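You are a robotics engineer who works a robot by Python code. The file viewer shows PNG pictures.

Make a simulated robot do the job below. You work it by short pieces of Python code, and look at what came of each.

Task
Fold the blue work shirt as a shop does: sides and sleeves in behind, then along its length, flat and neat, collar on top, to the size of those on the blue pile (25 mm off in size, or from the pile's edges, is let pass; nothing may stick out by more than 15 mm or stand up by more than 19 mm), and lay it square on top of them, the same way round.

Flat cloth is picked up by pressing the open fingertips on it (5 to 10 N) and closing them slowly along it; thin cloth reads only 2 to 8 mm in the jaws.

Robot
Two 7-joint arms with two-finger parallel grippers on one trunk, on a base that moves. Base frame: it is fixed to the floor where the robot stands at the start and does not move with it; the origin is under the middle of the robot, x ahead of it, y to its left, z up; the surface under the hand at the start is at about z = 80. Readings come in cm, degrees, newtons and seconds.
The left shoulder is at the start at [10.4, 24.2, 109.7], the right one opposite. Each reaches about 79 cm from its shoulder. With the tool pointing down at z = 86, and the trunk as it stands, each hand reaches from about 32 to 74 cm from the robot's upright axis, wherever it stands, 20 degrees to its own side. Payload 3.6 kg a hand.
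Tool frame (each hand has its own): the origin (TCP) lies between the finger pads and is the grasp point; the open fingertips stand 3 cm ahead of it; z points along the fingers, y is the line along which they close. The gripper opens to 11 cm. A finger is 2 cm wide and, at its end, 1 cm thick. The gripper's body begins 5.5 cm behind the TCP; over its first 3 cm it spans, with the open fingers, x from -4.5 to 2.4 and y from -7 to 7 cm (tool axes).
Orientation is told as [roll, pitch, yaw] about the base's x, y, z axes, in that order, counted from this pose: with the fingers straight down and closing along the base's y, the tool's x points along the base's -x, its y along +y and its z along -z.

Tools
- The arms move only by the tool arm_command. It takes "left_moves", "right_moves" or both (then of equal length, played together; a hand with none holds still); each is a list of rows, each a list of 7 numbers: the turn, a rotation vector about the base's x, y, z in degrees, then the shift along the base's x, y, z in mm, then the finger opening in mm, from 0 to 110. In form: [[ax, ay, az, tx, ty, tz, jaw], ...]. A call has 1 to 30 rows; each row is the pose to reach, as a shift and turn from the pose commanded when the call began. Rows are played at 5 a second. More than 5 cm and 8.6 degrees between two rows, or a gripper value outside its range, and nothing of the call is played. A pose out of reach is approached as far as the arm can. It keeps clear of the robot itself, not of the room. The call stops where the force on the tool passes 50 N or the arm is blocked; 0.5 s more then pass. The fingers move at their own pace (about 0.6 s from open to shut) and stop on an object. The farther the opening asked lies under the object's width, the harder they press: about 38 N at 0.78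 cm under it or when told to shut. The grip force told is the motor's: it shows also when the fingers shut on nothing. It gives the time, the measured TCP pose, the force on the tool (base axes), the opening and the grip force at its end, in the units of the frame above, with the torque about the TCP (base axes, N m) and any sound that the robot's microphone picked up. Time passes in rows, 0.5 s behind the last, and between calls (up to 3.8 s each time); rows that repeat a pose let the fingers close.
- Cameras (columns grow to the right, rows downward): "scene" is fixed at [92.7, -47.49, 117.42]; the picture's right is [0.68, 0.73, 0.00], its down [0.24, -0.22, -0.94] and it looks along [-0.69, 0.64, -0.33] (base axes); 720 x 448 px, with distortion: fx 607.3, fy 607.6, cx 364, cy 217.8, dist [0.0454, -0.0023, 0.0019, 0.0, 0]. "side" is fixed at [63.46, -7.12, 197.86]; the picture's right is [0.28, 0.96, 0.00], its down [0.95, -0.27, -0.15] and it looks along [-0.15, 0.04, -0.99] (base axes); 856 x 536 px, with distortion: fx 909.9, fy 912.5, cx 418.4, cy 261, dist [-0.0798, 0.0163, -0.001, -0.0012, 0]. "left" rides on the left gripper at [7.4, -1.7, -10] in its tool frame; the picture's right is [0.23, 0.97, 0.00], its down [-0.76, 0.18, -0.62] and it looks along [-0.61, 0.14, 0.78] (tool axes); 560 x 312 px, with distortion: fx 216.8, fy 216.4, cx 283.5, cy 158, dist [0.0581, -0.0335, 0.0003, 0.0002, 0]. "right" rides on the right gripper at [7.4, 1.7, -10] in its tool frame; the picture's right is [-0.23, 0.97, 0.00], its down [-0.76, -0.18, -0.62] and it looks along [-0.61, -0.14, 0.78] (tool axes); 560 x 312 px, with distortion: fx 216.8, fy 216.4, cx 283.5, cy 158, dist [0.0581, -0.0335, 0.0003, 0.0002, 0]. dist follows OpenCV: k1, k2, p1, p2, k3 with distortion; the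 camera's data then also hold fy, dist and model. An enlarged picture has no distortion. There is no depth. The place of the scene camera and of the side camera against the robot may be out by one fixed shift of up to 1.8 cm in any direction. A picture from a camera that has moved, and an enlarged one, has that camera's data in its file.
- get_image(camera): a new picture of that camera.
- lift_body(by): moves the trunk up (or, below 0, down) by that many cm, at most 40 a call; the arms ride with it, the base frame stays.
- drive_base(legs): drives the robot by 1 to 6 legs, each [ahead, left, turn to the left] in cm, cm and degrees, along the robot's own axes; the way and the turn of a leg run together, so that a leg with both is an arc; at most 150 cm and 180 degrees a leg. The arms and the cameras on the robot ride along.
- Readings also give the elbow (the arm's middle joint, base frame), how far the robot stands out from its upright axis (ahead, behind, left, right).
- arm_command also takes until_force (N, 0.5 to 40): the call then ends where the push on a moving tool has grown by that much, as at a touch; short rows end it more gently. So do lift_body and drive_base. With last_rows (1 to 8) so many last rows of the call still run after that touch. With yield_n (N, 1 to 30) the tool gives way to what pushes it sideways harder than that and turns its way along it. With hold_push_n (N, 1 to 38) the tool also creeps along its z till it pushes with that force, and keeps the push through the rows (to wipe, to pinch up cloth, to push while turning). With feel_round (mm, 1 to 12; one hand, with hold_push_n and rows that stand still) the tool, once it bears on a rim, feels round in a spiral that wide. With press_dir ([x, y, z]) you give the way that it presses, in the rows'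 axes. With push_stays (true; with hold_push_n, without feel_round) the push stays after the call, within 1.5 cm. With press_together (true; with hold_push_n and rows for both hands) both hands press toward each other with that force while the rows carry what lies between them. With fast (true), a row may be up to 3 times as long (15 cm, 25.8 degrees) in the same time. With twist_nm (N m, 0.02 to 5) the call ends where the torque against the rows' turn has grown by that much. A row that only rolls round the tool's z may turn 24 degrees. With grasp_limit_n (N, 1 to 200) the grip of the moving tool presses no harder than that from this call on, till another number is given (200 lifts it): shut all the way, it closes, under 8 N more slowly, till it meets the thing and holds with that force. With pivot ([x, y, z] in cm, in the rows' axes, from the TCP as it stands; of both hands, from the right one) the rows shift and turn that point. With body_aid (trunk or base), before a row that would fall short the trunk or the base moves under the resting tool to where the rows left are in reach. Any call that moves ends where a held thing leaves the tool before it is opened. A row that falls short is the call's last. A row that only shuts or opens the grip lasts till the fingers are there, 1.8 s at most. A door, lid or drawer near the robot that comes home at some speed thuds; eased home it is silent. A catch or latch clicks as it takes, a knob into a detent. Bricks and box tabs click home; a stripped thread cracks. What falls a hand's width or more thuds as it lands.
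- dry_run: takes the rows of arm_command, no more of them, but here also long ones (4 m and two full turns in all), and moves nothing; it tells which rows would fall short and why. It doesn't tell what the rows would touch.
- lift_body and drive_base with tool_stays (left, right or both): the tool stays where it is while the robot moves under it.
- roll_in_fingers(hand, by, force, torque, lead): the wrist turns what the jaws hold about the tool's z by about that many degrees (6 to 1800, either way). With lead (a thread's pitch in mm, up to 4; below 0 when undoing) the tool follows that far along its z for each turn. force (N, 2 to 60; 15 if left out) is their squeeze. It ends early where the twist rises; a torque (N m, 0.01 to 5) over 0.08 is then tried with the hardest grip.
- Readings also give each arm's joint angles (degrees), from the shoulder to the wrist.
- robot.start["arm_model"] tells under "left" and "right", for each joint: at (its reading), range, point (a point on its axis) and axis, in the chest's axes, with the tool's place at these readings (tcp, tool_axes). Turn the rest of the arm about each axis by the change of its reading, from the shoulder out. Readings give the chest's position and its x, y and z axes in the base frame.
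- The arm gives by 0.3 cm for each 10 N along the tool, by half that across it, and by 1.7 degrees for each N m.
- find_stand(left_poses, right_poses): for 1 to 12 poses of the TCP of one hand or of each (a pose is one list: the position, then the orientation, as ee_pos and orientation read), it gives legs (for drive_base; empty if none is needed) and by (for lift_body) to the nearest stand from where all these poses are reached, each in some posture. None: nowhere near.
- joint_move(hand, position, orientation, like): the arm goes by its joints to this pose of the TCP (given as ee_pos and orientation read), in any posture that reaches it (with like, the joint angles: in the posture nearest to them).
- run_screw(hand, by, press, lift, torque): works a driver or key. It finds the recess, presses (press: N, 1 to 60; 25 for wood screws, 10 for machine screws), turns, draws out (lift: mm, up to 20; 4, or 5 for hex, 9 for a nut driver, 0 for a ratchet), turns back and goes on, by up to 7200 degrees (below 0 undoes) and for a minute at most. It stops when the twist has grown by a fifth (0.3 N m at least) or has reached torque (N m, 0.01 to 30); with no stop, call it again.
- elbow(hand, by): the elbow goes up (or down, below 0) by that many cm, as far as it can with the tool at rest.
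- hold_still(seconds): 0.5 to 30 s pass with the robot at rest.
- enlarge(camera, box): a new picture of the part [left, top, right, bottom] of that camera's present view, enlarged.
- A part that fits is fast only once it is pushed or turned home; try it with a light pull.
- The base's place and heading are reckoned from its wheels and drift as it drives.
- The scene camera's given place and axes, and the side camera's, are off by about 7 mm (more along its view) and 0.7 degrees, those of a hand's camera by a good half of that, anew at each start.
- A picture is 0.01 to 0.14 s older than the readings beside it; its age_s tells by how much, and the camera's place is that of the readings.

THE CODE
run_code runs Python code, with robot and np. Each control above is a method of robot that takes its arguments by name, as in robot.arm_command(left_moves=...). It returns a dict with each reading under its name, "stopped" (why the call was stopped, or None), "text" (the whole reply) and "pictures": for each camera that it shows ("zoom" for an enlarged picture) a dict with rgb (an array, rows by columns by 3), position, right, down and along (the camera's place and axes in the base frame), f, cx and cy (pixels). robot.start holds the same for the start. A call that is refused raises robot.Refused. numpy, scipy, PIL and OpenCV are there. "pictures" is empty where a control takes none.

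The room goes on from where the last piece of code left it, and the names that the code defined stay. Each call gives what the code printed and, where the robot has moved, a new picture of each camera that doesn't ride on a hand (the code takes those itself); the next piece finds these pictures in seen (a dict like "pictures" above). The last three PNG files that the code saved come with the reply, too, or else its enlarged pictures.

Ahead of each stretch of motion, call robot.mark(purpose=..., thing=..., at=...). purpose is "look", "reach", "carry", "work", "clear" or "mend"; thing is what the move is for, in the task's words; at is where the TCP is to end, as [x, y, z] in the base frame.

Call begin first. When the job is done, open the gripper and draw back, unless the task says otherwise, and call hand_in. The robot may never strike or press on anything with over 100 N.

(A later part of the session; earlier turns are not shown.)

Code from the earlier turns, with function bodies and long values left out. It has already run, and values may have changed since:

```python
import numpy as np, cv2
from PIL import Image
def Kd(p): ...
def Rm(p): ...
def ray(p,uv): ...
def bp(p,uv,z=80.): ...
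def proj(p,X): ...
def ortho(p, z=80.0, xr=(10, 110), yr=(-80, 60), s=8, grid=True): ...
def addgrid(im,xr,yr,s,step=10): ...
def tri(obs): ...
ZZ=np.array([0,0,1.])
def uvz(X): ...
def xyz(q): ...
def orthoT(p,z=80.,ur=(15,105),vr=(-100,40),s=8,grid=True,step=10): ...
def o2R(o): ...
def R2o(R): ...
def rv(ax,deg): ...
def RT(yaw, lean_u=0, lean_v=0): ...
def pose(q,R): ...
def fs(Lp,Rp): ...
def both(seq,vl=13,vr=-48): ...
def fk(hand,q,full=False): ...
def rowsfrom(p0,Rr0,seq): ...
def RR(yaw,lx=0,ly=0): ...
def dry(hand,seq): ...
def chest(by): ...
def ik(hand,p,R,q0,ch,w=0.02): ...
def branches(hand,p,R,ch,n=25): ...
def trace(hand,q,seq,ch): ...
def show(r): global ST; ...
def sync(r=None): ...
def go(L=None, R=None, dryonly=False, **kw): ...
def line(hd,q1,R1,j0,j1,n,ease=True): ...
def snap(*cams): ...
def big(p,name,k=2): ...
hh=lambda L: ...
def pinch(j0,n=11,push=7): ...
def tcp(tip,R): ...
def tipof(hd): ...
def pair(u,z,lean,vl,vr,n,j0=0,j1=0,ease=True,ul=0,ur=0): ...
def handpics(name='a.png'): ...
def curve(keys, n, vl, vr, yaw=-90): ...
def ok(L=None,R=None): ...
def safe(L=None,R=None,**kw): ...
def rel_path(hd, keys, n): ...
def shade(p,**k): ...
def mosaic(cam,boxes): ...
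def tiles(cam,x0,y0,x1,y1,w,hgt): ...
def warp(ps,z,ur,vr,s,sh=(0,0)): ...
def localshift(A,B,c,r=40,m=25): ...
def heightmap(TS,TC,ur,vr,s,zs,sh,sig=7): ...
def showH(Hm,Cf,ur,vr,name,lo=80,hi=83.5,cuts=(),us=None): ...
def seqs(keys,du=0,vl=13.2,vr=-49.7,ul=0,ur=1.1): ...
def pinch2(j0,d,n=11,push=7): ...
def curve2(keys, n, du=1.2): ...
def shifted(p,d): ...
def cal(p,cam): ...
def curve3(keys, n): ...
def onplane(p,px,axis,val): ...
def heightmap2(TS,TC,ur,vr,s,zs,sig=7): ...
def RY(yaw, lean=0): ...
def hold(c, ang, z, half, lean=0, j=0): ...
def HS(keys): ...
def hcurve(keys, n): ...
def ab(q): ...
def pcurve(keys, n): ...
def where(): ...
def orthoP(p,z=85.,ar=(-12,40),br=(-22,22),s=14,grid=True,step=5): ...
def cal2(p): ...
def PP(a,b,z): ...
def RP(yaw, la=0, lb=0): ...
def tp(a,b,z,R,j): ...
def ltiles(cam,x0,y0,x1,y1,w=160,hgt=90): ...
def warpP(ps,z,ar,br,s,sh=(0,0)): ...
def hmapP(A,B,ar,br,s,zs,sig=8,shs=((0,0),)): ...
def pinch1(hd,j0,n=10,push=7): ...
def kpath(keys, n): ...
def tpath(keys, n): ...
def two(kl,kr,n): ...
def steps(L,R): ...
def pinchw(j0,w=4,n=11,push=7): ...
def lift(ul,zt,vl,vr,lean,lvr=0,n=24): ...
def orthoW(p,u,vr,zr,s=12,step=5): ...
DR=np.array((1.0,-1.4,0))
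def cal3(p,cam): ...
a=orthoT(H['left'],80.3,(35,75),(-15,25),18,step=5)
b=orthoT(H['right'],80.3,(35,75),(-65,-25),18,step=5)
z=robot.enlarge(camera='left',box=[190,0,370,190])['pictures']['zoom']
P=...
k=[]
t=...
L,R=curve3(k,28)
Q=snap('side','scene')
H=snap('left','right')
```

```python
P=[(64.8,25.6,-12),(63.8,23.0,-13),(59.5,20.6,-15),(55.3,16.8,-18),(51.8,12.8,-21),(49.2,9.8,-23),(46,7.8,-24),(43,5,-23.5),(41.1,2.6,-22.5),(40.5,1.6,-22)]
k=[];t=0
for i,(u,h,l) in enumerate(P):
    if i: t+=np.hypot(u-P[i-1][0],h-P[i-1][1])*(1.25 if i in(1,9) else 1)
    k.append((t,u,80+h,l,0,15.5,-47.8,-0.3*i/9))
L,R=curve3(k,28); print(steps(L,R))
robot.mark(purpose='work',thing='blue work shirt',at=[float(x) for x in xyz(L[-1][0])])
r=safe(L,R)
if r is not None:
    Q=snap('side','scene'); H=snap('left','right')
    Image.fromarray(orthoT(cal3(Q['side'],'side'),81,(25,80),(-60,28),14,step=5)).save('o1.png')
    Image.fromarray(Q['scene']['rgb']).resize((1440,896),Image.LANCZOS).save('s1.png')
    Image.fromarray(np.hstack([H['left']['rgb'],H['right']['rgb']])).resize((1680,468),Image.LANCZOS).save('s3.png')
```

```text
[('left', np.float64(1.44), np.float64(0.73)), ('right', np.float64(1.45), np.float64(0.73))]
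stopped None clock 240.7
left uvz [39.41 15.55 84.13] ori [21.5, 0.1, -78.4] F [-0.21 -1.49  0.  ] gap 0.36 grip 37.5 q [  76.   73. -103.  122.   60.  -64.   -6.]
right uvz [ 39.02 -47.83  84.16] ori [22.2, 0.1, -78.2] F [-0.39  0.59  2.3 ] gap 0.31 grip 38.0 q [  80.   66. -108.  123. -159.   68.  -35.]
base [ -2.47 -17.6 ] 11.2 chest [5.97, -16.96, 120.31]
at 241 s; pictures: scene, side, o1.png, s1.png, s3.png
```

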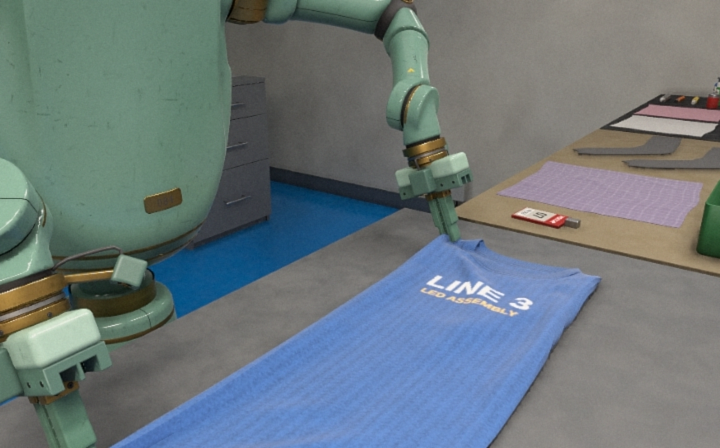

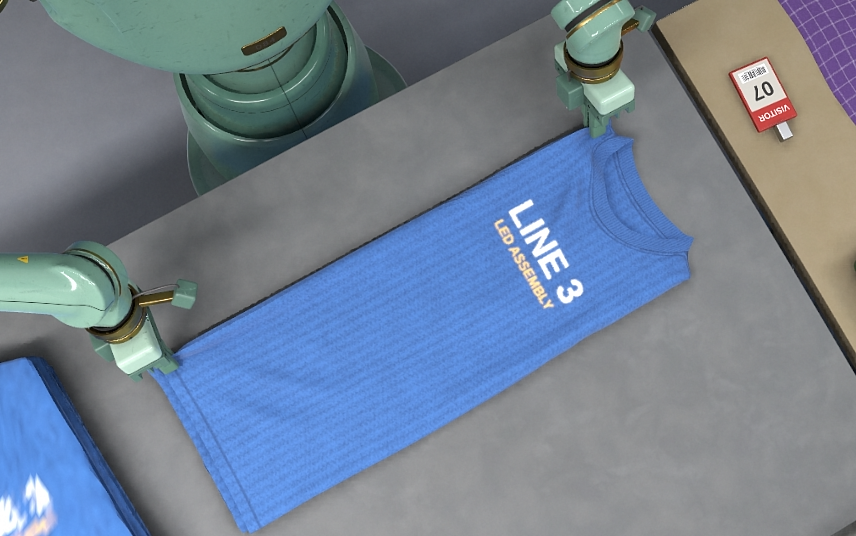

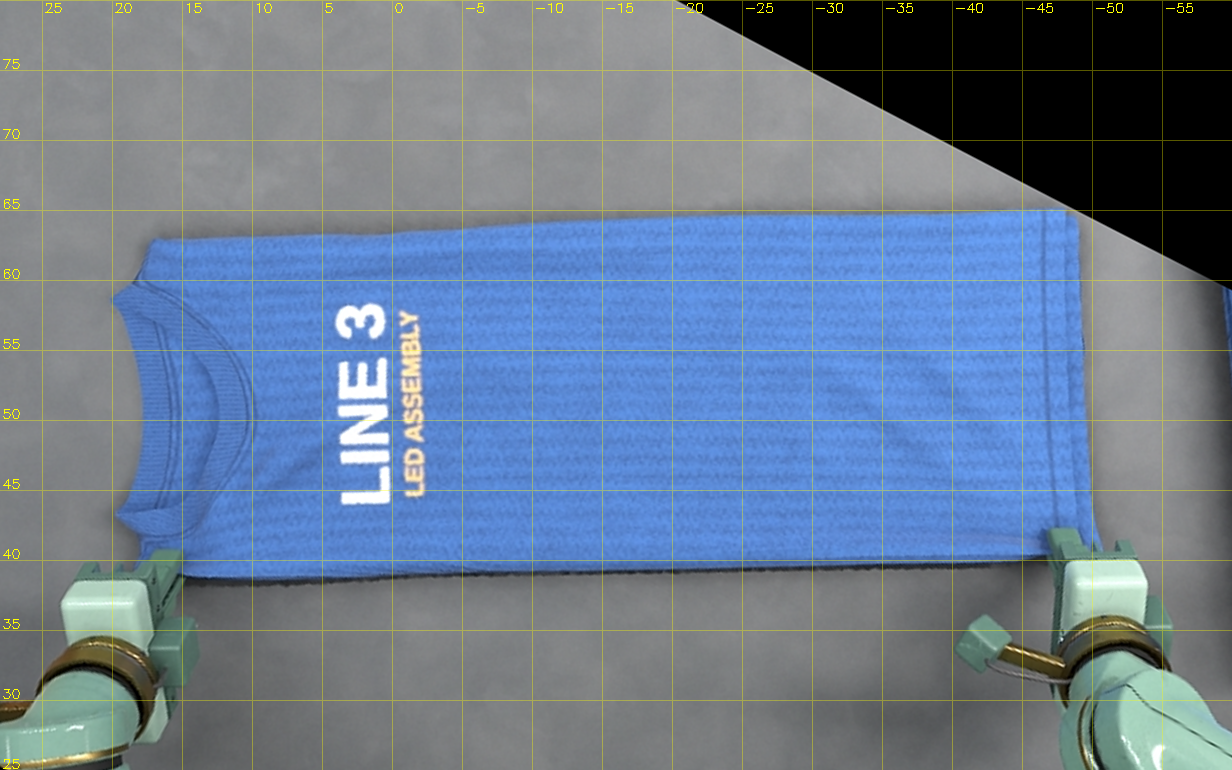

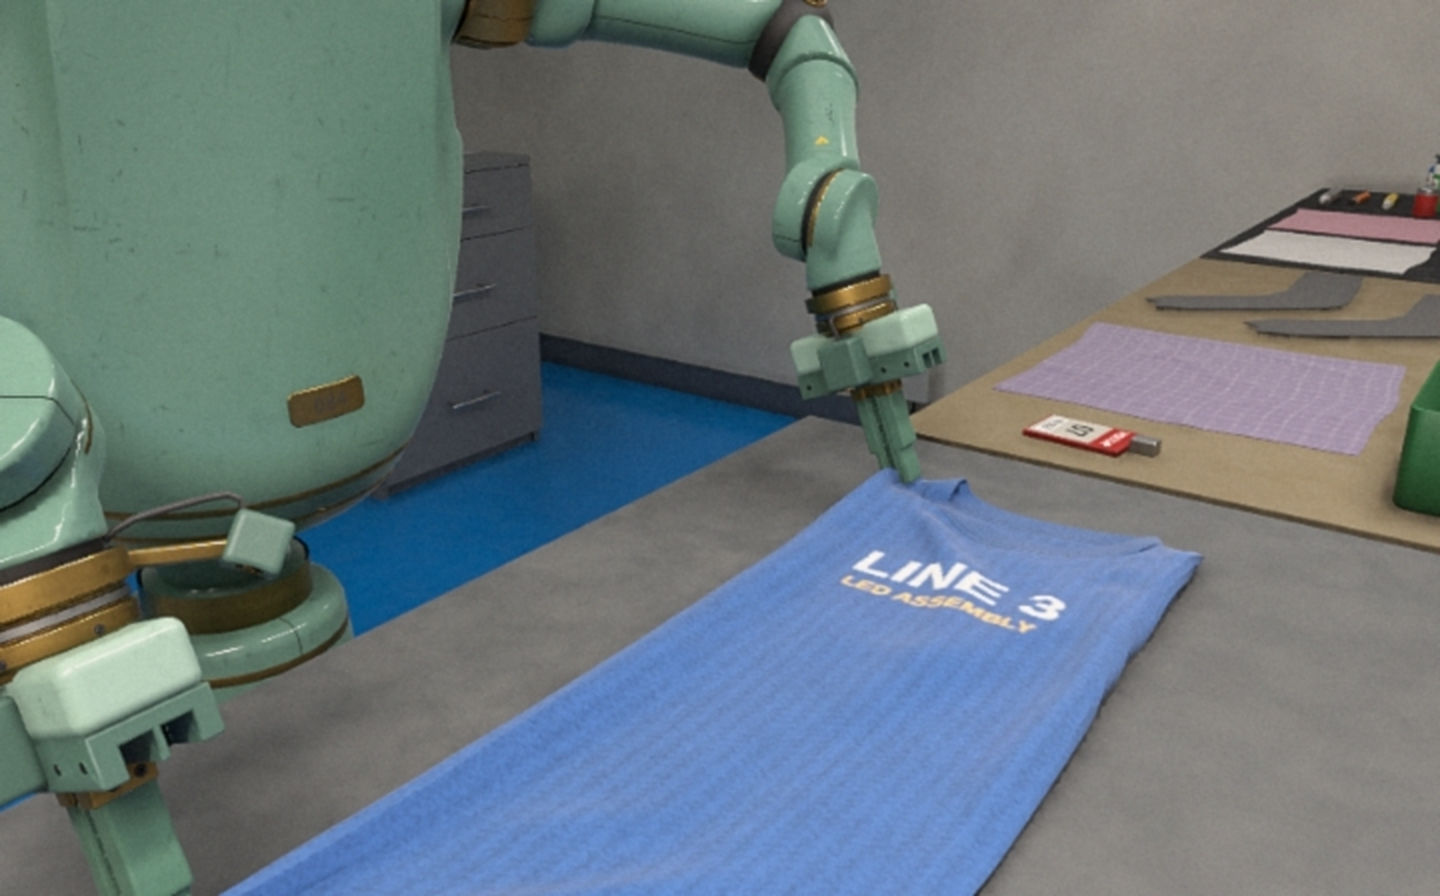

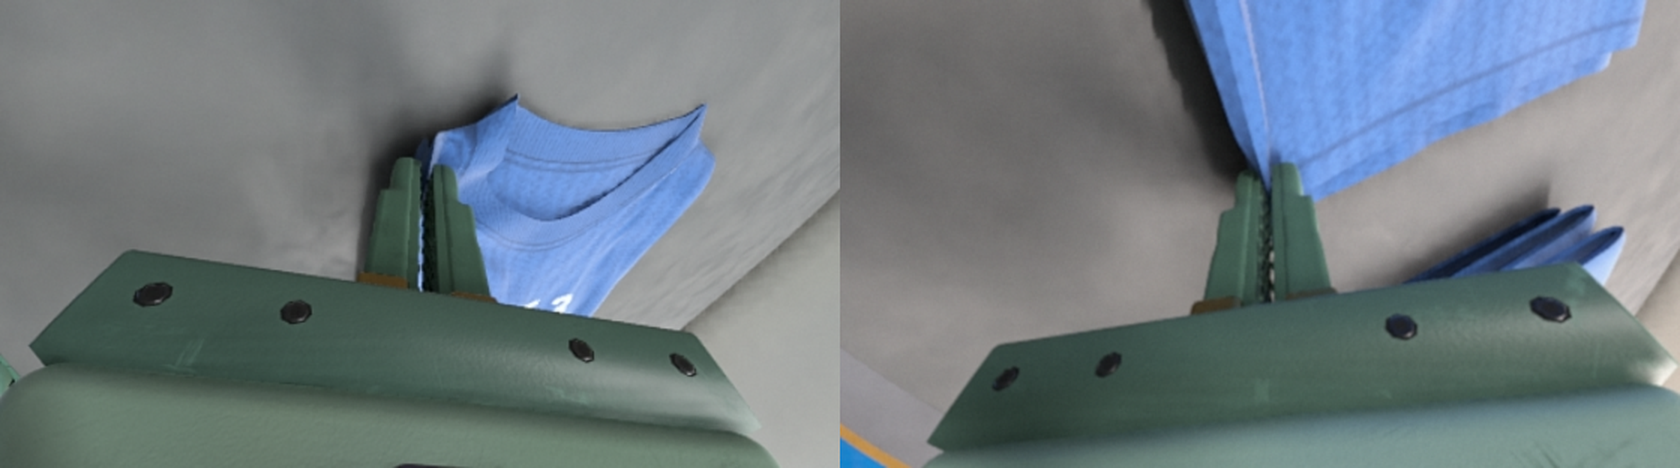

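```python
for hd in ['left','right']:
    print(hd,[j['range'] for j in robot.start['arm_model'][hd]['joints']] if 'joints' in robot.start['arm_model'][hd] else robot.start['arm_model'][hd])
def pair(c,ang,z,half,lean,splay,jaw,yr=0,splayR=None):
    a=np.radians(ang); d=np.array([np.cos(a),np.sin(a)]); n=np.array([np.sin(a),-np.cos(a)])
    D=xyz((d[0],d[1],0))-xyz((0,0,0)); N=xyz((n[0],n[1],0))-xyz((0,0,0))
    out=[]
    for s,y0,sp in [(1,-180,splay),(-1,yr,splay if splayR is None else splayR)]:
        R=rv(np.cross(ZZ,N),lean)@rv(np.cross(ZZ,D),s*sp)@RT(y0+ang)
        tip=(c[0]+s*half*d[0],c[1]+s*half*d[1],z)
        out.append((tcp(tip,R),R,float(np.clip(jaw,0,110))))
    return out
def pairs(lst,yr=0):
    o=[pair(*x,yr=yr) for x in lst]; return [a for a,b in o],[b for a,b in o]
up=[(tcp((36,15.5,88),RT(-90,-8)),RT(-90,-8),40)],[(tcp((36,-47.8,88),RT(-90,-8)),RT(-90,-8),40)]
for yr in [0,-180]:
  for half,sp in [(6.3,0),(6.3,6),(6.3,10),(6.3,15),(5.8,12)]:
    L,R=pairs([((51.5,-17.3),0,88,half+1,0,sp,60),((51.5,-17.3),0,81,half,0,sp,60),((51.5,-17.3),0,81,half,0,sp,0)],yr)
    print(yr,half,sp,ok(up[0]+L,up[1]+R))
```

```text
left {'at': [139.57, 34.18, -98.37, 102.33, 161.25, -117.56, 107.63], 'range': [[-66.0, 170.0], [-23.0, 147.0], [-147.0, 147.0], [2.0, 144.0], [-164.0, 164.0], [-164.0, 164.0], [-172.0, 172.0]], 'point': [[1.93, 17.37, 0.01], [1.93, 24.17, 0.01], [6.95, 29.43, 5.91], [20.03, 39.32, 20.63], [25.04, 31.93, 24.35], [31.81, 13.93, 28.01], [33.09, 13.9, 22.66]], 'axis': [[0.0, -1.0, 0.0], [-0.7616, 0.0, 0.6481], [-0.5361, -0.5618, -0.63], [0.7004, 0.1205, -0.7035], [-0.3458, 0.9195, -0.1869], [-0.9211, 0.257, 0.2925], [-0.2329, 0.0048, 0.9725]], 'slides': [False, False, False, False, False, False, False], 'tcp': [36.23, 13.83, 9.53], 'tool_axes':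 [[-0.9725, -0.0094, -0.2328], [-0.008, 0.9999, -0.0069], [0.2329, -0.0048, -0.9725]]}
right {'at': [139.78, 41.68, -92.67, 106.09, -103.67, 129.17, -159.21], 'range': [[-66.0, 170.0], [-23.0, 147.0], [-147.0, 147.0], [2.0, 144.0], [-164.0, 164.0], [-164.0, 164.0], [-172.0, 172.0]], 'point': [[1.93, -17.37, 0.02], [1.93, -24.17, 0.02], [6.44, -30.39, 5.36], [18.32, -42.74, 19.21], [22.92, -35.69, 23.96], [29.04, -18.05, 29.85], [30.29, -18.06, 24.49]], 'axis': [[0.0, -1.0, 0.0], [0.7639, 0.0, -0.6453], [0.482, -0.6649, 0.5706], [-0.7431, 0.0348, 0.6683], [0.3125, 0.9011, 0.3005], [-0.1895, 0.8072, -0.5591], [0.2266, -0.0018, -0.974]], 'slides': [False, False, False, False, False, False, False], 'tcp': [33.35, -18.08, 11.34], 'tool_axes': [[-0.974, -0.0048, -0.2266], [-0.0043, 1.0, -0.0028], [0.2266, -0.0018, -0.974]]}
0 6.3 0 left hand would fall short: row 3, 4 (row 3: the arm would meet the other arm; short by 5.7 cm and 0.0 degrees; the last pose is in reach with the trunk moved by -10.0 cm; with body_aid the robot looks for a place from which the rows are in reach)
0 6.3 6 left hand would fall short: row 2, 3, 4 (row 2: the arm is stretched; short by 1.9 cm and 4.0 degrees; the last pose is in reach with the trunk moved by -15.0 cm; with body_aid the robot looks for a place from which the rows are in reach)
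0 6.3 10 left hand would fall short: row 2, 3, 4 (row 2: the arm is stretched; short by 3.3 cm and 7.0 degrees; the last pose is in reach with the trunk moved by -20.0 cm; with body_aid the robot looks for a place from which the rows are in reach)
0 6.3 15 left hand would fall short: row 2, 3, 4 (row 2: the arm is stretched; short by 4.9 cm and 10.0 degrees; the last pose is in reach with the trunk moved by -25.0 cm; with body_aid the robot looks for a place from which the rows are in reach)
0 5.8 12 left hand would fall short: row 2, 3, 4 (row 2: the arm is stretched; short by 3.5 cm and 8.0 degrees; the last pose is in reach with the trunk moved by -20.0 cm; with body_aid the robot looks for a place from which the rows are in reach)
-180 6.3 0 left hand would fall short: row 3, 4 (row 3: the arm would meet the other arm; short by 4.9 cm and 0.0 degrees; the last pose is in reach with the trunk moved by -10.0 cm; with body_aid the robot looks for a place from which the rows are in reach)
-180 6.3 6 left hand would fall short: row 2, 3, 4 (row 2: the arm is stretched; short by 1.9 cm and 4.0 degrees; the last pose is in reach with the trunk moved by -15.0 cm; with body_aid the robot looks for a place from which the rows are in reach)
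-180 6.3 10 left hand would fall short: row 2, 3, 4 (row 2: the arm is stretched; short by 3.3 cm and 7.0 degrees; the last pose is in reach with the trunk moved by -20.0 cm; with body_aid the robot looks for a place from which the rows are in reach)
-180 6.3 15 left hand would fall short: row 2, 3, 4 (row 2: the arm is stretched; short by 4.9 cm and 10.0 degrees; the last pose is in reach with the trunk moved by -25.0 cm; with body_aid the robot looks for a place from which the rows are in reach)
-180 5.8 12 left hand would fall short: row 2, 3, 4 (row 2: the arm is stretched; short by 3.5 cm and 8.0 degrees; the last pose is in reach with the trunk moved by -20.0 cm; with body_aid the robot looks for a place from which the rows are in reach)
at 241 s; pictures: scene, side
```

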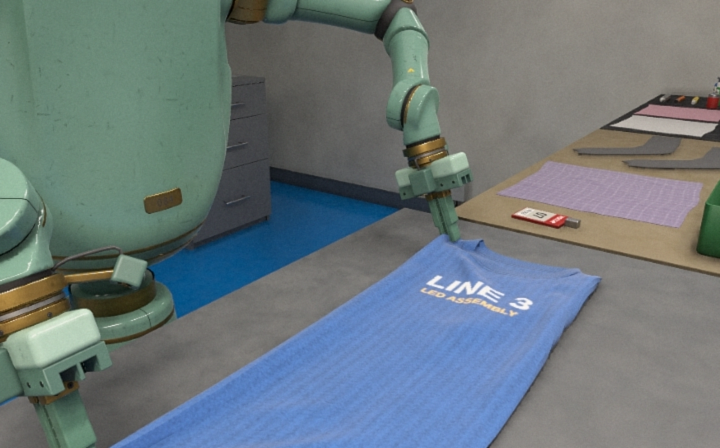

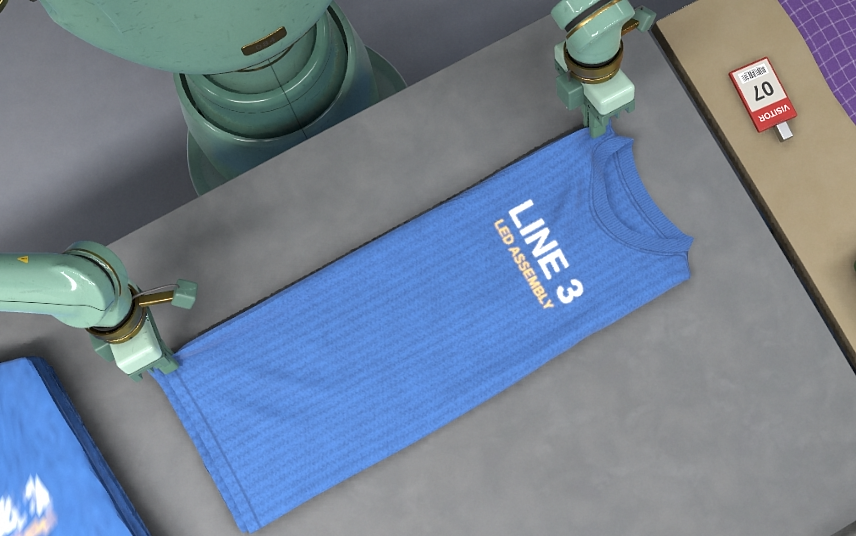

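```python
for du,dz in [(-7,0),(-7,10),(0,15)]:
  for yr in [0,-180]:
    for half,sp in [(6.3,0),(6.3,5),(6.3,10),(6.3,15)]:
        L,R=pairs([((51.5+du,-17.3),0,88+dz,half+1,0,sp,60),((51.5+du,-17.3),0,80+dz,half,0,sp,60),((51.5+du,-17.3),0,80+dz,half,0,sp,0)],yr)
        print(du,dz,yr,half,sp,ok(up[0]+L,up[1]+R)[:150])
```

```text
-7 0 0 6.3 0 every row is in reach
-7 0 0 6.3 5 every row is in reach
-7 0 0 6.3 10 every row is in reach
-7 0 0 6.3 15 every row is in reach
-7 0 -180 6.3 0 every row is in reach
-7 0 -180 6.3 5 every row is in reach
-7 0 -180 6.3 10 every row is in reach
-7 0 -180 6.3 15 every row is in reach
-7 10 0 6.3 0 every row is in reach
-7 10 0 6.3 5 every row is in reach
-7 10 0 6.3 10 every row is in reach
-7 10 0 6.3 15 every row is in reach
-7 10 -180 6.3 0 every row is in reach
-7 10 -180 6.3 5 every row is in reach
-7 10 -180 6.3 10 every row is in reach
-7 10 -180 6.3 15 every row is in reach
0 15 0 6.3 0 every row is in reach
0 15 0 6.3 5 left hand would fall short: row 2 (row 2: the arm is stretched; short by 0.9 cm and 2.0 degrees; another posture of the arm reaches the last pose; wit
0 15 0 6.3 10 left hand would fall short: row 2, 3, 4 (row 2: the arm is stretched; short by 2.6 cm and 5.0 degrees; the last pose is in reach with the trunk moved 
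0 15 0 6.3 15 left hand would fall short: row 2, 3, 4 (row 2: the arm is stretched; short by 4.2 cm and 9.0 degrees; the last pose is in reach with the trunk moved 
0 15 -180 6.3 0 every row is in reach
0 15 -180 6.3 5 left hand would fall short: row 2 (row 2: the arm is stretched; short by 0.9 cm and 2.0 degrees; another posture of the arm reaches the last pose; wit
0 15 -180 6.3 10 left hand would fall short: row 2, 3, 4 (row 2: the arm is stretched; short by 2.6 cm and 5.0 degrees; the last pose is in reach with the trunk moved 
0 15 -180 6.3 15 left hand would fall short: row 2, 3, 4 (row 2: the arm is stretched; short by 4.2 cm and 9.0 degrees; the last pose is in reach with the trunk moved
at 241 s; pictures: scene, side
```

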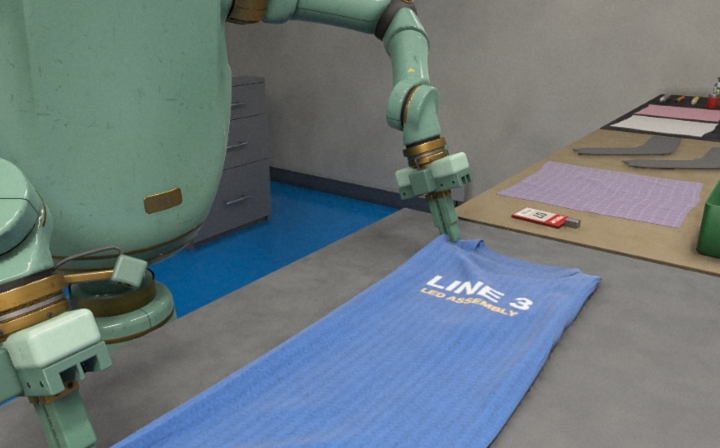

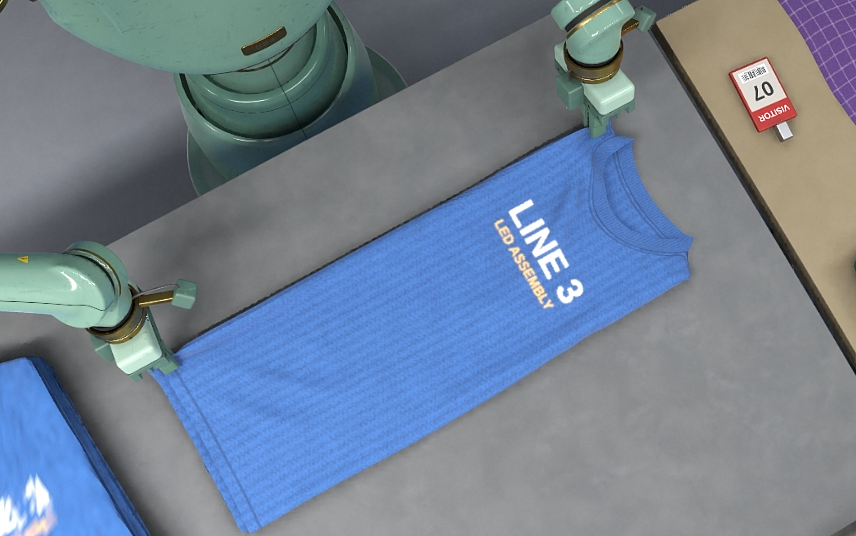

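```python
du=-6.5
def seq(yr,sp,uc,lean):
    return pairs([((51.5+du,-17.3),0,88,7.3,0,sp,60),((51.5+du,-17.3),0,80,6.3,0,sp,0),((50+du,-14),0,100,6.3,0,sp,0),((uc+2+du,-14),0,118,6.3,0,sp,0),
      ((uc+du,-16),30,121,6.3,lean/3,sp,0),((uc+du,-17.5),60,121,6.3,lean*2/3,sp,0),((uc+du,-17.5),90,121,6.3,lean,sp,0),
      ((-2.5+33,-17.5),90,108,6.3,lean,sp,0),((-2.5+45,-17.5),90,103,6.3,0,sp,0),((-2.5+54,-17.5),90,90,6.3,10,sp,0),((-2.5+59,-17.5),90,87,6.3,16,sp,0),((-2.5+63,-17.5),90,88,6.3,12,sp,20)],yr)
for yr in [-180,0]:
  for sp in [10]:
    for uc in [46,52]:
      for lean in [-14,0]:
        L,R=seq(yr,sp,uc,lean); print(yr,sp,uc,lean,ok(up[0]+L,up[1]+R)[:420]); print()
```

```text
-180 10 46 -14 left hand would fall short: row 5, 6, 12, 13 (row 5: joint 5 at its end (1 is at the shoulder); short by 3.3 cm and 0.0 degrees; the last pose is in reach with the trunk moved by -20.0 cm; with body_aid the robot looks for a place from which the rows are in reach)
right hand would fall short: row 12, 13 (row 12: the arm is stretched; short by 1.0 cm and 1.0 degrees; the last pose is in reach with the trunk moved by -

-180 10 46 0 left hand would fall short: row 5, 6, 7, 12, 13 (row 5: joint 5 at its end (1 is at the shoulder); short by 3.3 cm and 0.0 degrees; the last pose is in reach with the trunk moved by -20.0 cm; with body_aid the robot looks for a place from which the rows are in reach)
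right hand would fall short: row 12, 13 (row 12: the arm is stretched; short by 1.0 cm and 1.0 degrees; the last pose is in reach with the trunk moved b

-180 10 52 -14 left hand would fall short: row 5, 6, 12, 13 (row 5: the arm would meet the other arm; short by 1.2 cm and 0.0 degrees; the last pose is in reach with the trunk moved by -20.0 cm; with body_aid the robot looks for a place from which the rows are in reach)
right hand would fall short: row 12, 13 (row 12: the arm is stretched; short by 1.0 cm and 1.0 degrees; the last pose is in reach with the trunk moved by -20.0 cm; 

-180 10 52 0 left hand would fall short: row 5, 6, 7, 12, 13 (row 5: the arm would meet the other arm; short by 1.2 cm and 0.0 degrees; the last pose is in reach with the trunk moved by -20.0 cm; with body_aid the robot looks for a place from which the rows are in reach)
right hand would fall short: row 12, 13 (row 12: the arm is stretched; short by 1.0 cm and 1.0 degrees; the last pose is in reach with the trunk moved by -20.0 c

0 10 46 -14 left hand would fall short: row 5, 6, 12, 13 (row 5: joint 5 at its end (1 is at the shoulder); short by 3.3 cm and 0.0 degrees; the last pose is in reach with the trunk moved by -20.0 cm; with body_aid the robot looks for a place from which the rows are in reach)
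right hand would fall short: row 7, 8, 9, 10, 11, 12, 13 (row 7: joint 7 at its end (1 is at the shoulder); short by 2.1 cm and 16.0 degrees; the last pose

0 10 46 0 left hand would fall short: row 5, 6, 7, 12, 13 (row 5: joint 5 at its end (1 is at the shoulder); short by 3.3 cm and 0.0 degrees; the last pose is in reach with the trunk moved by -20.0 cm; with body_aid the robot looks for a place from which the rows are in reach)
right hand would fall short: row 7, 8, 9, 10, 11, 12, 13 (row 7: joint 7 at its end (1 is at the shoulder); short by 2.3 cm and 17.0 degrees; the last p

0 10 52 -14 left hand would fall short: row 5, 6, 12, 13 (row 5: the arm would meet the other arm; short by 1.2 cm and 0.0 degrees; the last pose is in reach with the trunk moved by -20.0 cm; with body_aid the robot looks for a place from which the rows are in reach)
right hand would fall short: row 7, 8, 9, 10, 11, 12, 13 (row 7: joint 7 at its end (1 is at the shoulder); short by 3.5 cm and 24.0 degrees; the last pose is in re

0 10 52 0 left hand would fall short: row 5, 6, 7, 12, 13 (row 5: the arm would meet the other arm; short by 1.2 cm and 0.0 degrees; the last pose is in reach with the trunk moved by -20.0 cm; with body_aid the robot looks for a place from which the rows are in reach)
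right hand would fall short: row 7, 8, 9, 10, 11, 12, 13 (row 7: joint 7 at its end (1 is at the shoulder); short by 3.8 cm and 24.0 degrees; the last pose is in
at 241 s; pictures: scene, side
```

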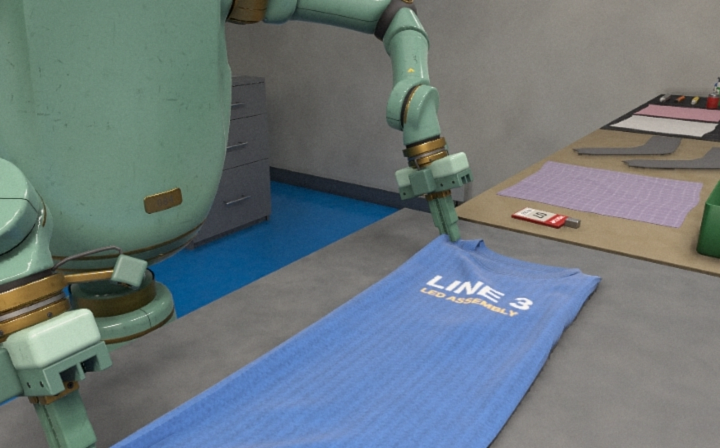

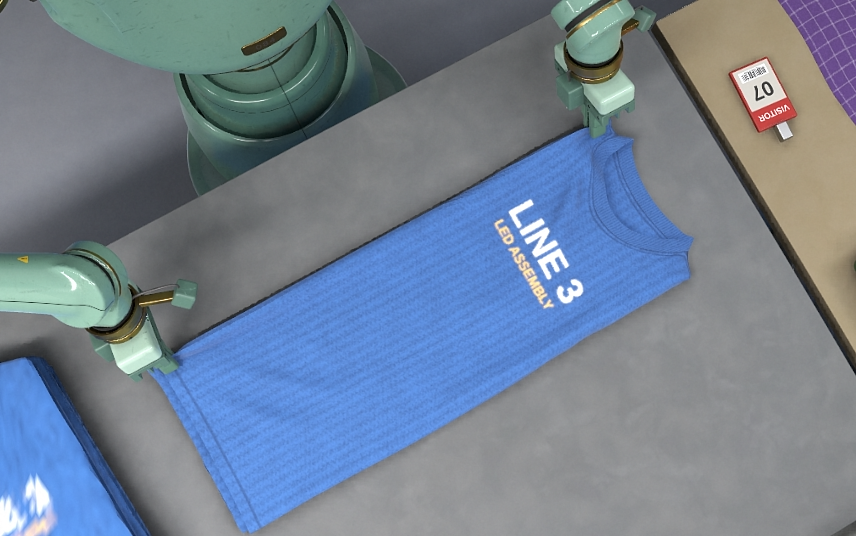

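```python
import re
def pairs2(lst,spL,spR,yr=-180):
    o=[pair(c,a,z,h,l,spL,j,yr=yr,splayR=spR) for c,a,z,h,l,j in lst]; return [a for a,b in o],[b for a,b in o]
def short(t): return ' | '.join(re.sub(r'\(1 is at the shoulder\)','',x.split('; the last')[0].split('; another')[0]) for x in t.split('\n'))
for spL,spR in [(10,10),(6,14),(3,17)]:
  for uc,vc in [(50,-10),(50,-16),(54,-10)]:
    for l0 in [0,-10]:
        lst=[((51.5+du,-17.3),0,88,7.3,0,60),((51.5+du,-17.3),0,80,6.3,0,0),((51+du,(vc-17.3)/2),0,98,6.3,l0/2,0),((uc+du,vc),0,110,6.3,l0,0),((uc+du,vc),8,115,6.3,l0,0),
             ((uc+du,vc-1),30,116.5,6.3,-10,0),((uc+du,(vc-17.5)/2),60,116.5,6.3,-14,0),((uc-2+du,-17.5),90,116.5,6.3,-14,0)]
        L,R=pairs2(lst,spL,spR); print(spL,spR,uc,vc,l0,short(ok(up[0]+L,up[1]+R)))
```

```text
10 10 50 -10 0 every row is in reach
10 10 50 -10 -10 every row is in reach
10 10 50 -16 0 every row is in reach
10 10 50 -16 -10 every row is in reach
10 10 54 -10 0 every row is in reach
10 10 54 -10 -10 every row is in reach
6 14 50 -10 0 every row is in reach
6 14 50 -10 -10 every row is in reach
6 14 50 -16 0 every row is in reach
6 14 50 -16 -10 every row is in reach
6 14 54 -10 0 every row is in reach
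6 14 54 -10 -10 every row is in reach
3 17 50 -10 0 every row is in reach
3 17 50 -10 -10 every row is in reach
3 17 50 -16 0 every row is in reach
3 17 50 -16 -10 every row is in reach
3 17 54 -10 0 every row is in reach
3 17 54 -10 -10 every row is in reach
at 241 s; pictures: scene, side
```

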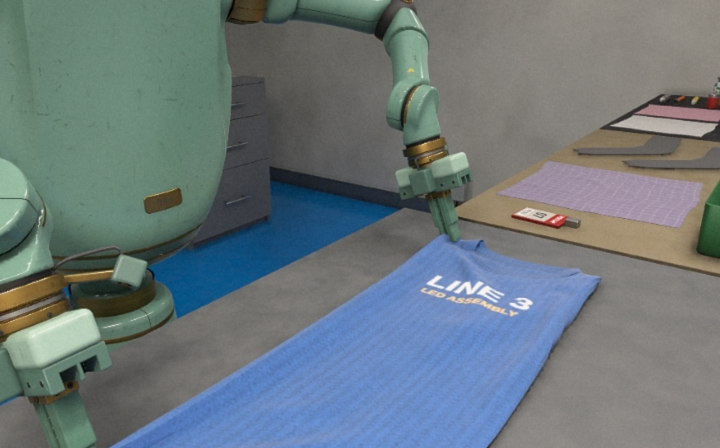

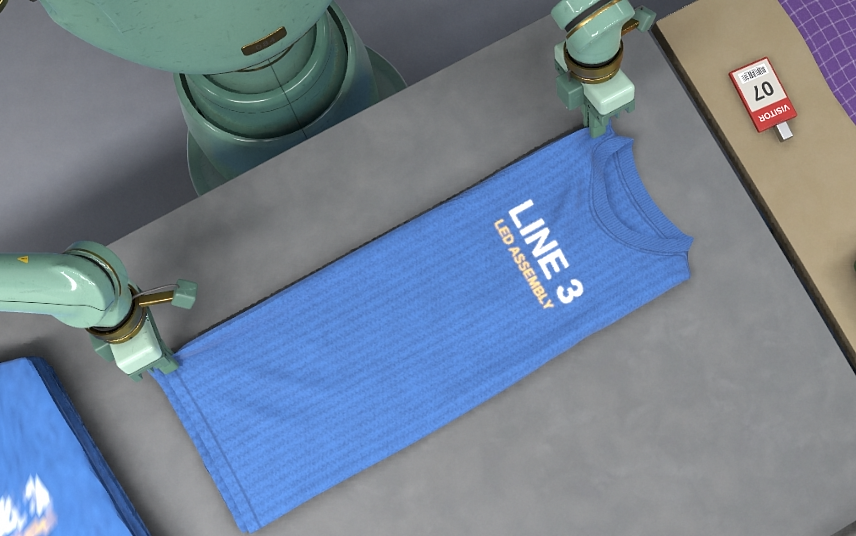

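```python
kl=[(0,40.5,15.5,81.6,-90,-22,0,0),(1,40.3,15.4,81.6,-90,-21,0,14),(2,39.2,15.4,81.7,-90,-19,0,20),(3,37.4,15.4,82.1,-90,-15,0,22),(4,35.8,15,84.5,-92,-10,0,28),(5.5,36.5,11,90,-104,-4,0,40)]
kr=[(0,40.2,-47.8,81.6,-90,-22,0,0),(1,40.0,-47.7,81.6,-90,-21,0,14),(2,38.9,-47.7,81.7,-90,-19,0,20),(3,37.1,-47.7,82.1,-90,-15,0,22),(4,35.5,-47.3,84.5,-92,-11,0,28),(5.5,34.5,-43.5,90,-104,-8,0,40)]
L,R=two(kl,kr,13); print(steps(L,R))
robot.mark(purpose='clear',thing='blue work shirt',at=[float(x) for x in xyz(L[-1][0])])
r=safe(L,R)
if r is not None:
    Q=snap('side','scene'); H=snap('left','right')
    Image.fromarray(orthoT(cal3(Q['side'],'side'),81,(25,80),(-60,28),14,step=5)).save('o1.png')
    Image.fromarray(Q['scene']['rgb']).resize((1440,896),Image.LANCZOS).save('s1.png')
    Image.fromarray(np.hstack([H['left']['rgb'],H['right']['rgb']])).resize((1680,468),Image.LANCZOS).save('s3.png')
```

```text
[('left', np.float64(2.46), np.float64(4.84)), ('right', np.float64(2.35), np.float64(4.62))]
stopped None clock 244.7
left uvz [36.29 11.06 92.7 ] ori [3.3, 1.1, -92.4] F [-0.35  0.28  0.4 ] gap 3.95 grip 0.1 q [  92.   68. -101.  127.  102.  -92.  -15.]
right uvz [ 34.13 -43.54  92.66] ori [7.8, 1.8, -91.8] F [-0.51 -0.51  1.1 ] gap 4.03 grip 0.1 q [  92.   64. -104.  134. -139.   91.  -31.]
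base [ -2.47 -17.6 ] 11.2 chest [5.96, -16.97, 120.37]
at 245 s; pictures: scene, side, o1.png, s1.png, s3.png
```

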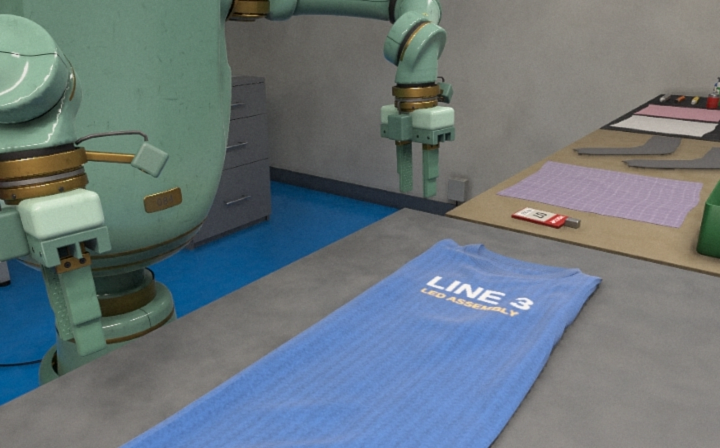

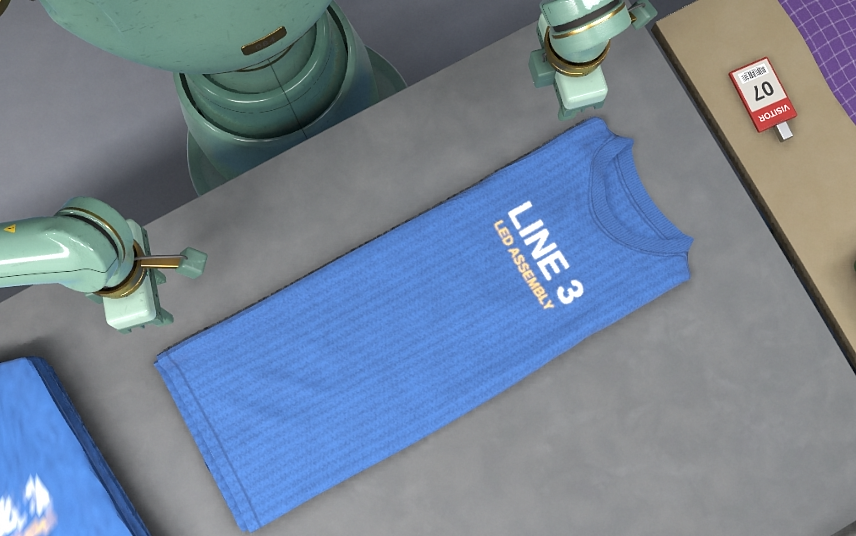

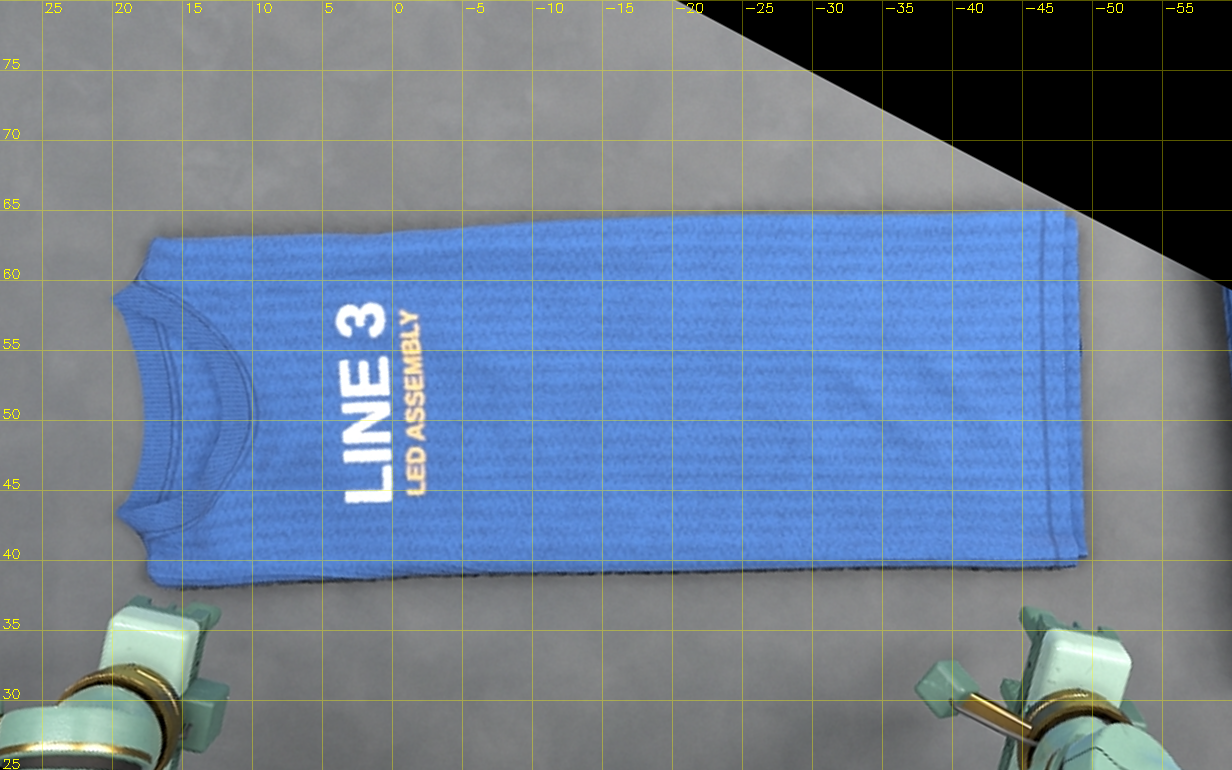

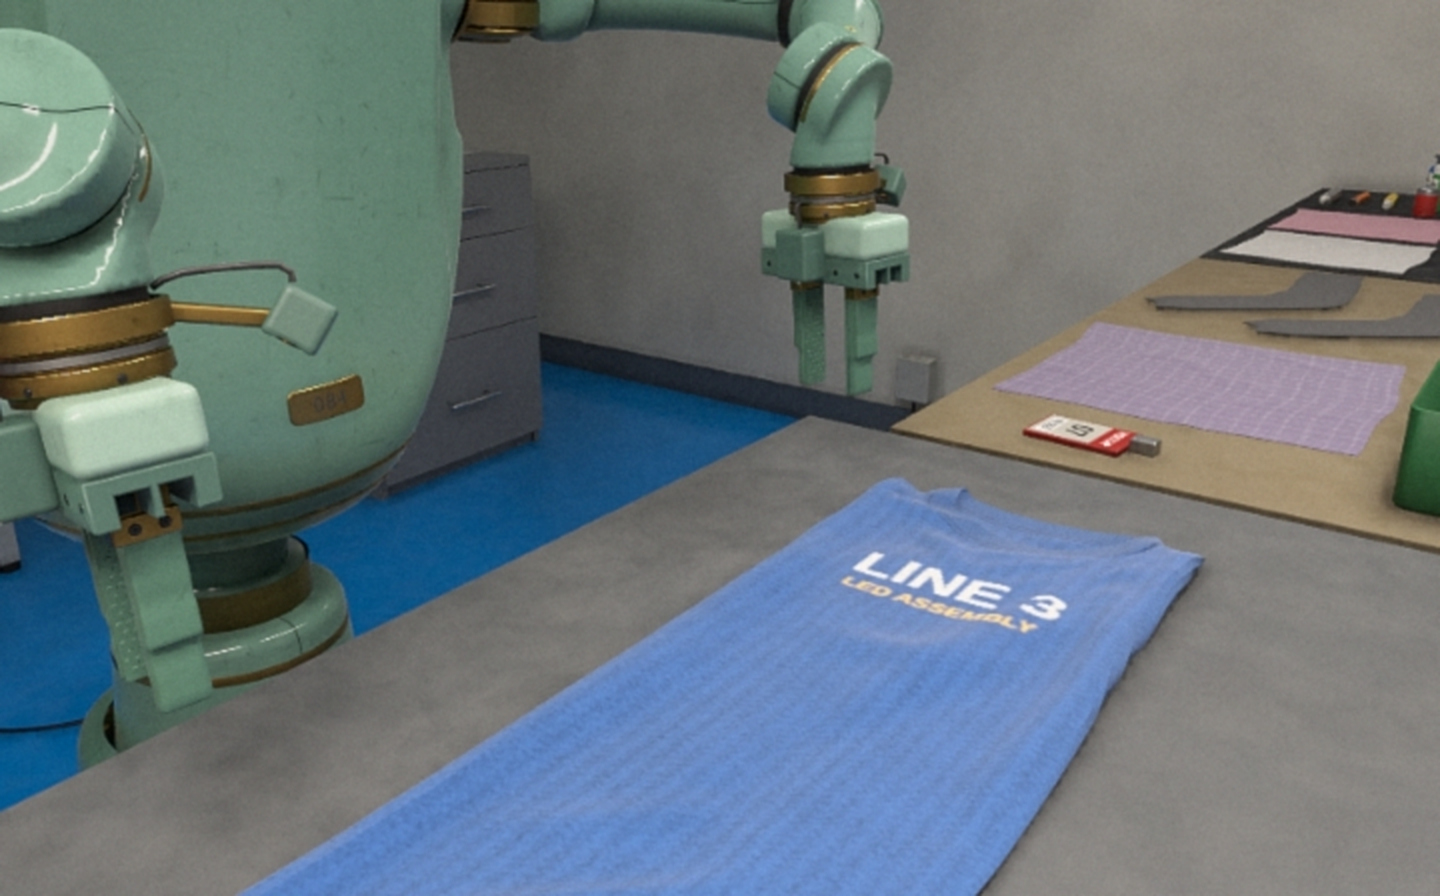

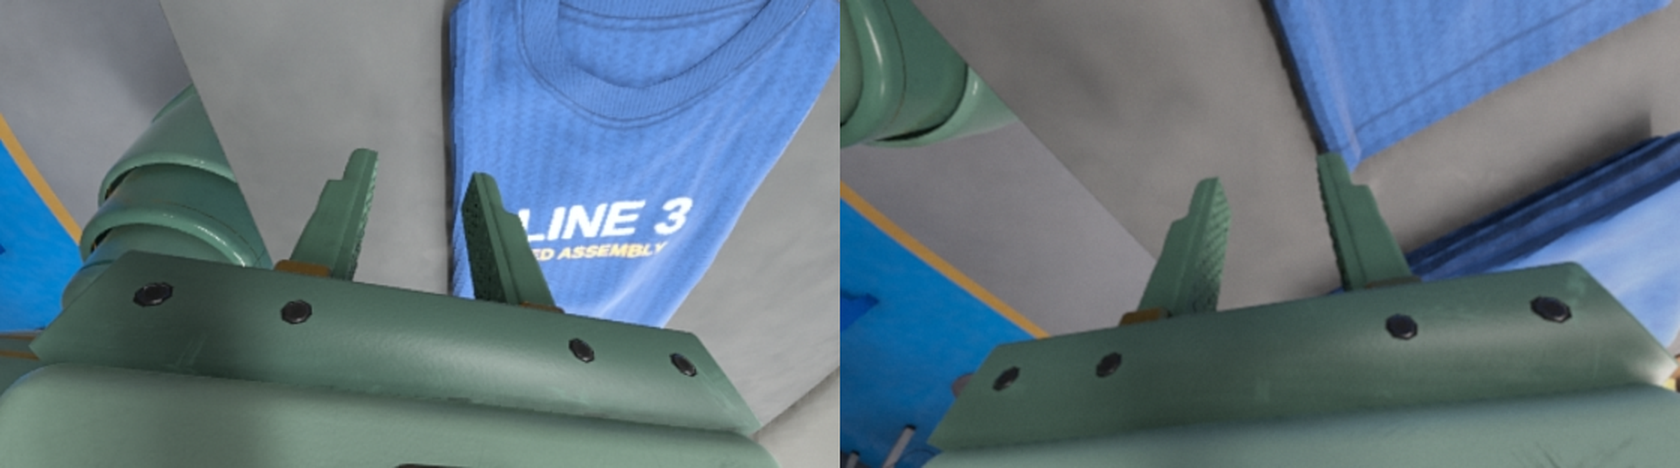

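```python
robot.mark(purpose='reach',thing='blue work shirt',at=[float(x) for x in xyz((58.4,-16.5,90))])
r=robot.drive_base(legs=[[6.5,0,0]]); show(r); sync(r)
SPL,SPR=8,10
def P2(c,a,z,h,l,j): return pair(c,a,z,h,l,SPL,j,yr=-180,splayR=SPR)
def blend(hd,pose,n,j0,via=None):
    # eased move of the TCP to pose, with an optional bulge at mid-way
    o=line(hd,pose[0],pose[1],j0,pose[2],n)
    if via is not None: o=[(q+np.array(via)*np.sin(np.pi*(i+1)/n),R,j) for i,(q,R,j) in enumerate(o)]
    return o
a,b=P2((51.9,-16.7),1.5,87,7.8,0,62)
L=blend('left',a,15,40,(3,2,1.5)); R=blend('right',b,15,40,(-1,-2,1.5))
print(steps(L,R)); print(ok(L,R))
print([round(float(np.linalg.norm(x[0]-y[0])),1) for x,y in zip(L,R)])
```

```text
stopped None clock 246.2
left uvz [42.88 10.91 92.74] ori [3.3, 1.1, -92.4] F [-0.08  0.12  0.2 ] gap 3.95 grip 0.0 q [  92.   68. -101.  127.  102.  -92.  -15.]
right uvz [ 40.69 -43.65  92.7 ] ori [7.9, 1.9, -91.8] F [-0.59 -0.39  0.9 ] gap 4.03 grip 0.0 q [  92.   64. -104.  134. -139.   91.  -31.]
base [  4.51 -17.84] 11.1 chest [12.38, -15.73, 120.38]
[('left', np.float64(2.7), np.float64(6.25)), ('right', np.float64(2.35), np.float64(6.23))]
every row is in reach
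[53.4, 51.5, 49.2, 46.3, 43.1, 39.7, 36.1, 32.4, 28.8, 25.4, 22.4, 20.0, 18.2, 17.1, 16.5]
at 246 s; pictures: scene, side
```

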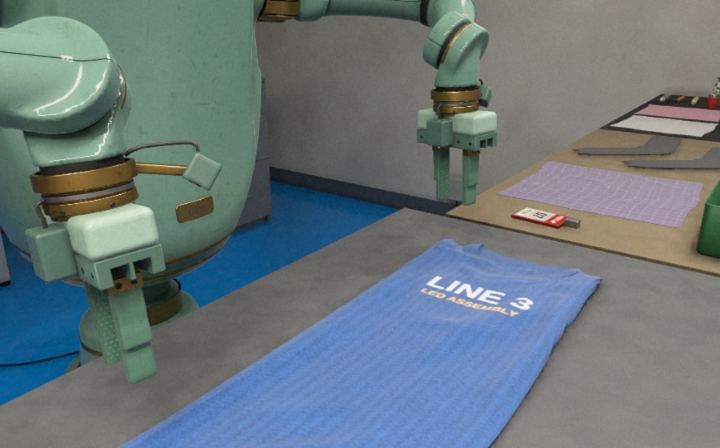

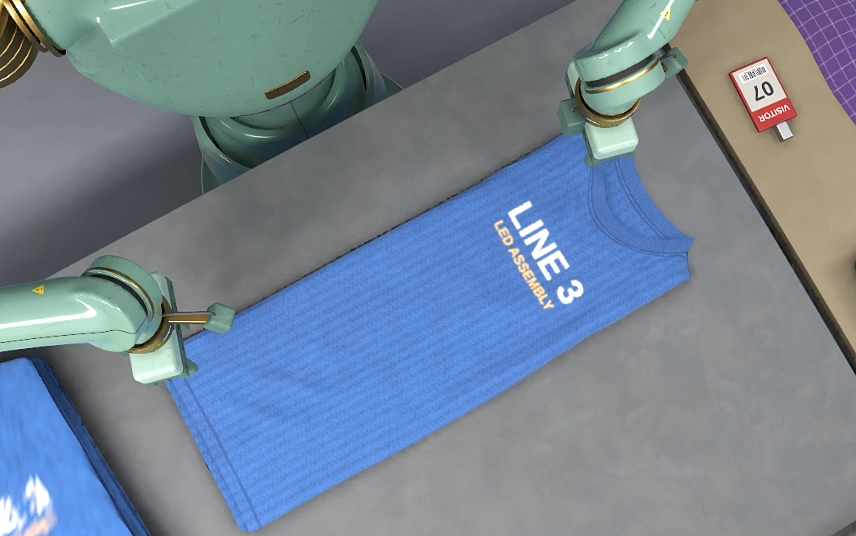

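```python
from scipy.spatial import cKDTree
def boxpts(x,y,z,d=0.8):
    g=[np.linspace(a,b,max(2,int((b-a)/d)+1)) for a,b in (x,y,z)]
    return np.stack(np.meshgrid(*g),-1).reshape(-1,3)
def gcloud(hd):
    s=-1 if hd=='left' else 1
    w=boxpts((-5.6,5.6),(-5.6,5.6),(-28,-15)); w=w[np.hypot(w[:,0],w[:,1])<5.7]
    f=boxpts((-4.2,4.2),(-4.2,4.2),(-15,-11)); f=f[np.hypot(f[:,0],f[:,1])<4.3]
    return np.vstack([boxpts((-2.4,2.4),(-7,7),(-11.5,-5.5)),boxpts((-4.5,-2.4),(-3,3),(-11.5,-5.5)),boxpts((6.2,10.2),(s*1.9-2,s*1.9+2),(-13.2,-9)),boxpts((-1,1),(-4.5,4.5),(-5.5,3)),w,f])
GC={h:gcloud(h) for h in ['left','right']}
def gapLR(a,b):
    A=xyz(a[0])+GC['left']@a[1].T; B=xyz(b[0])+GC['right']@b[1].T
    return float(cKDTree(A).query(B)[0].min())
print([round(gapLR(x,y),1) for x,y in zip(L,R)])
for h in [6.5,6.2,5.8]: print(h,gapLR(*P2((51.9,-16.7),1.5,80,h,0,62)))
if min(gapLR(x,y) for x,y in zip(L,R))>3:
    r=safe(L,R)
    H=snap('left','right')
    a=orthoT(H['left'],81,(30,72),(-40,5),16,step=5); b=orthoT(H['right'],81,(30,72),(-40,5),16,step=5)
    Image.fromarray(np.hstack([a,b])).save('o2.png')
```

```text
[38.0, 36.5, 34.4, 31.9, 29.0, 25.9, 22.7, 19.2, 15.9, 12.9, 10.1, 7.7, 6.0, 5.4, 5.0]
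6.5 2.3832042605014077
6.2 1.790338026961234
5.8 1.0130023965742998
stopped None clock 249.8
left uvz [ 60.12 -16.49  89.97] ori [-0.2, -8.0, -166.9] F [-0.15  0.24  0.  ] gap 6.16 grip 0.1 q [  85.   -0.  -88.   47.  119. -106.  -97.]
right uvz [ 43.63 -16.96  89.91] ori [-0.1, 9.8, -166.8] F [-0.38 -0.33  1.1 ] gap 6.02 grip 0.1 q [  84.   11.  -97.  107. -148.  103.   64.]
base [  4.52 -17.84] 11.1 chest [12.45, -15.71, 120.4]
at 250 s; pictures: scene, side, o2.png
```

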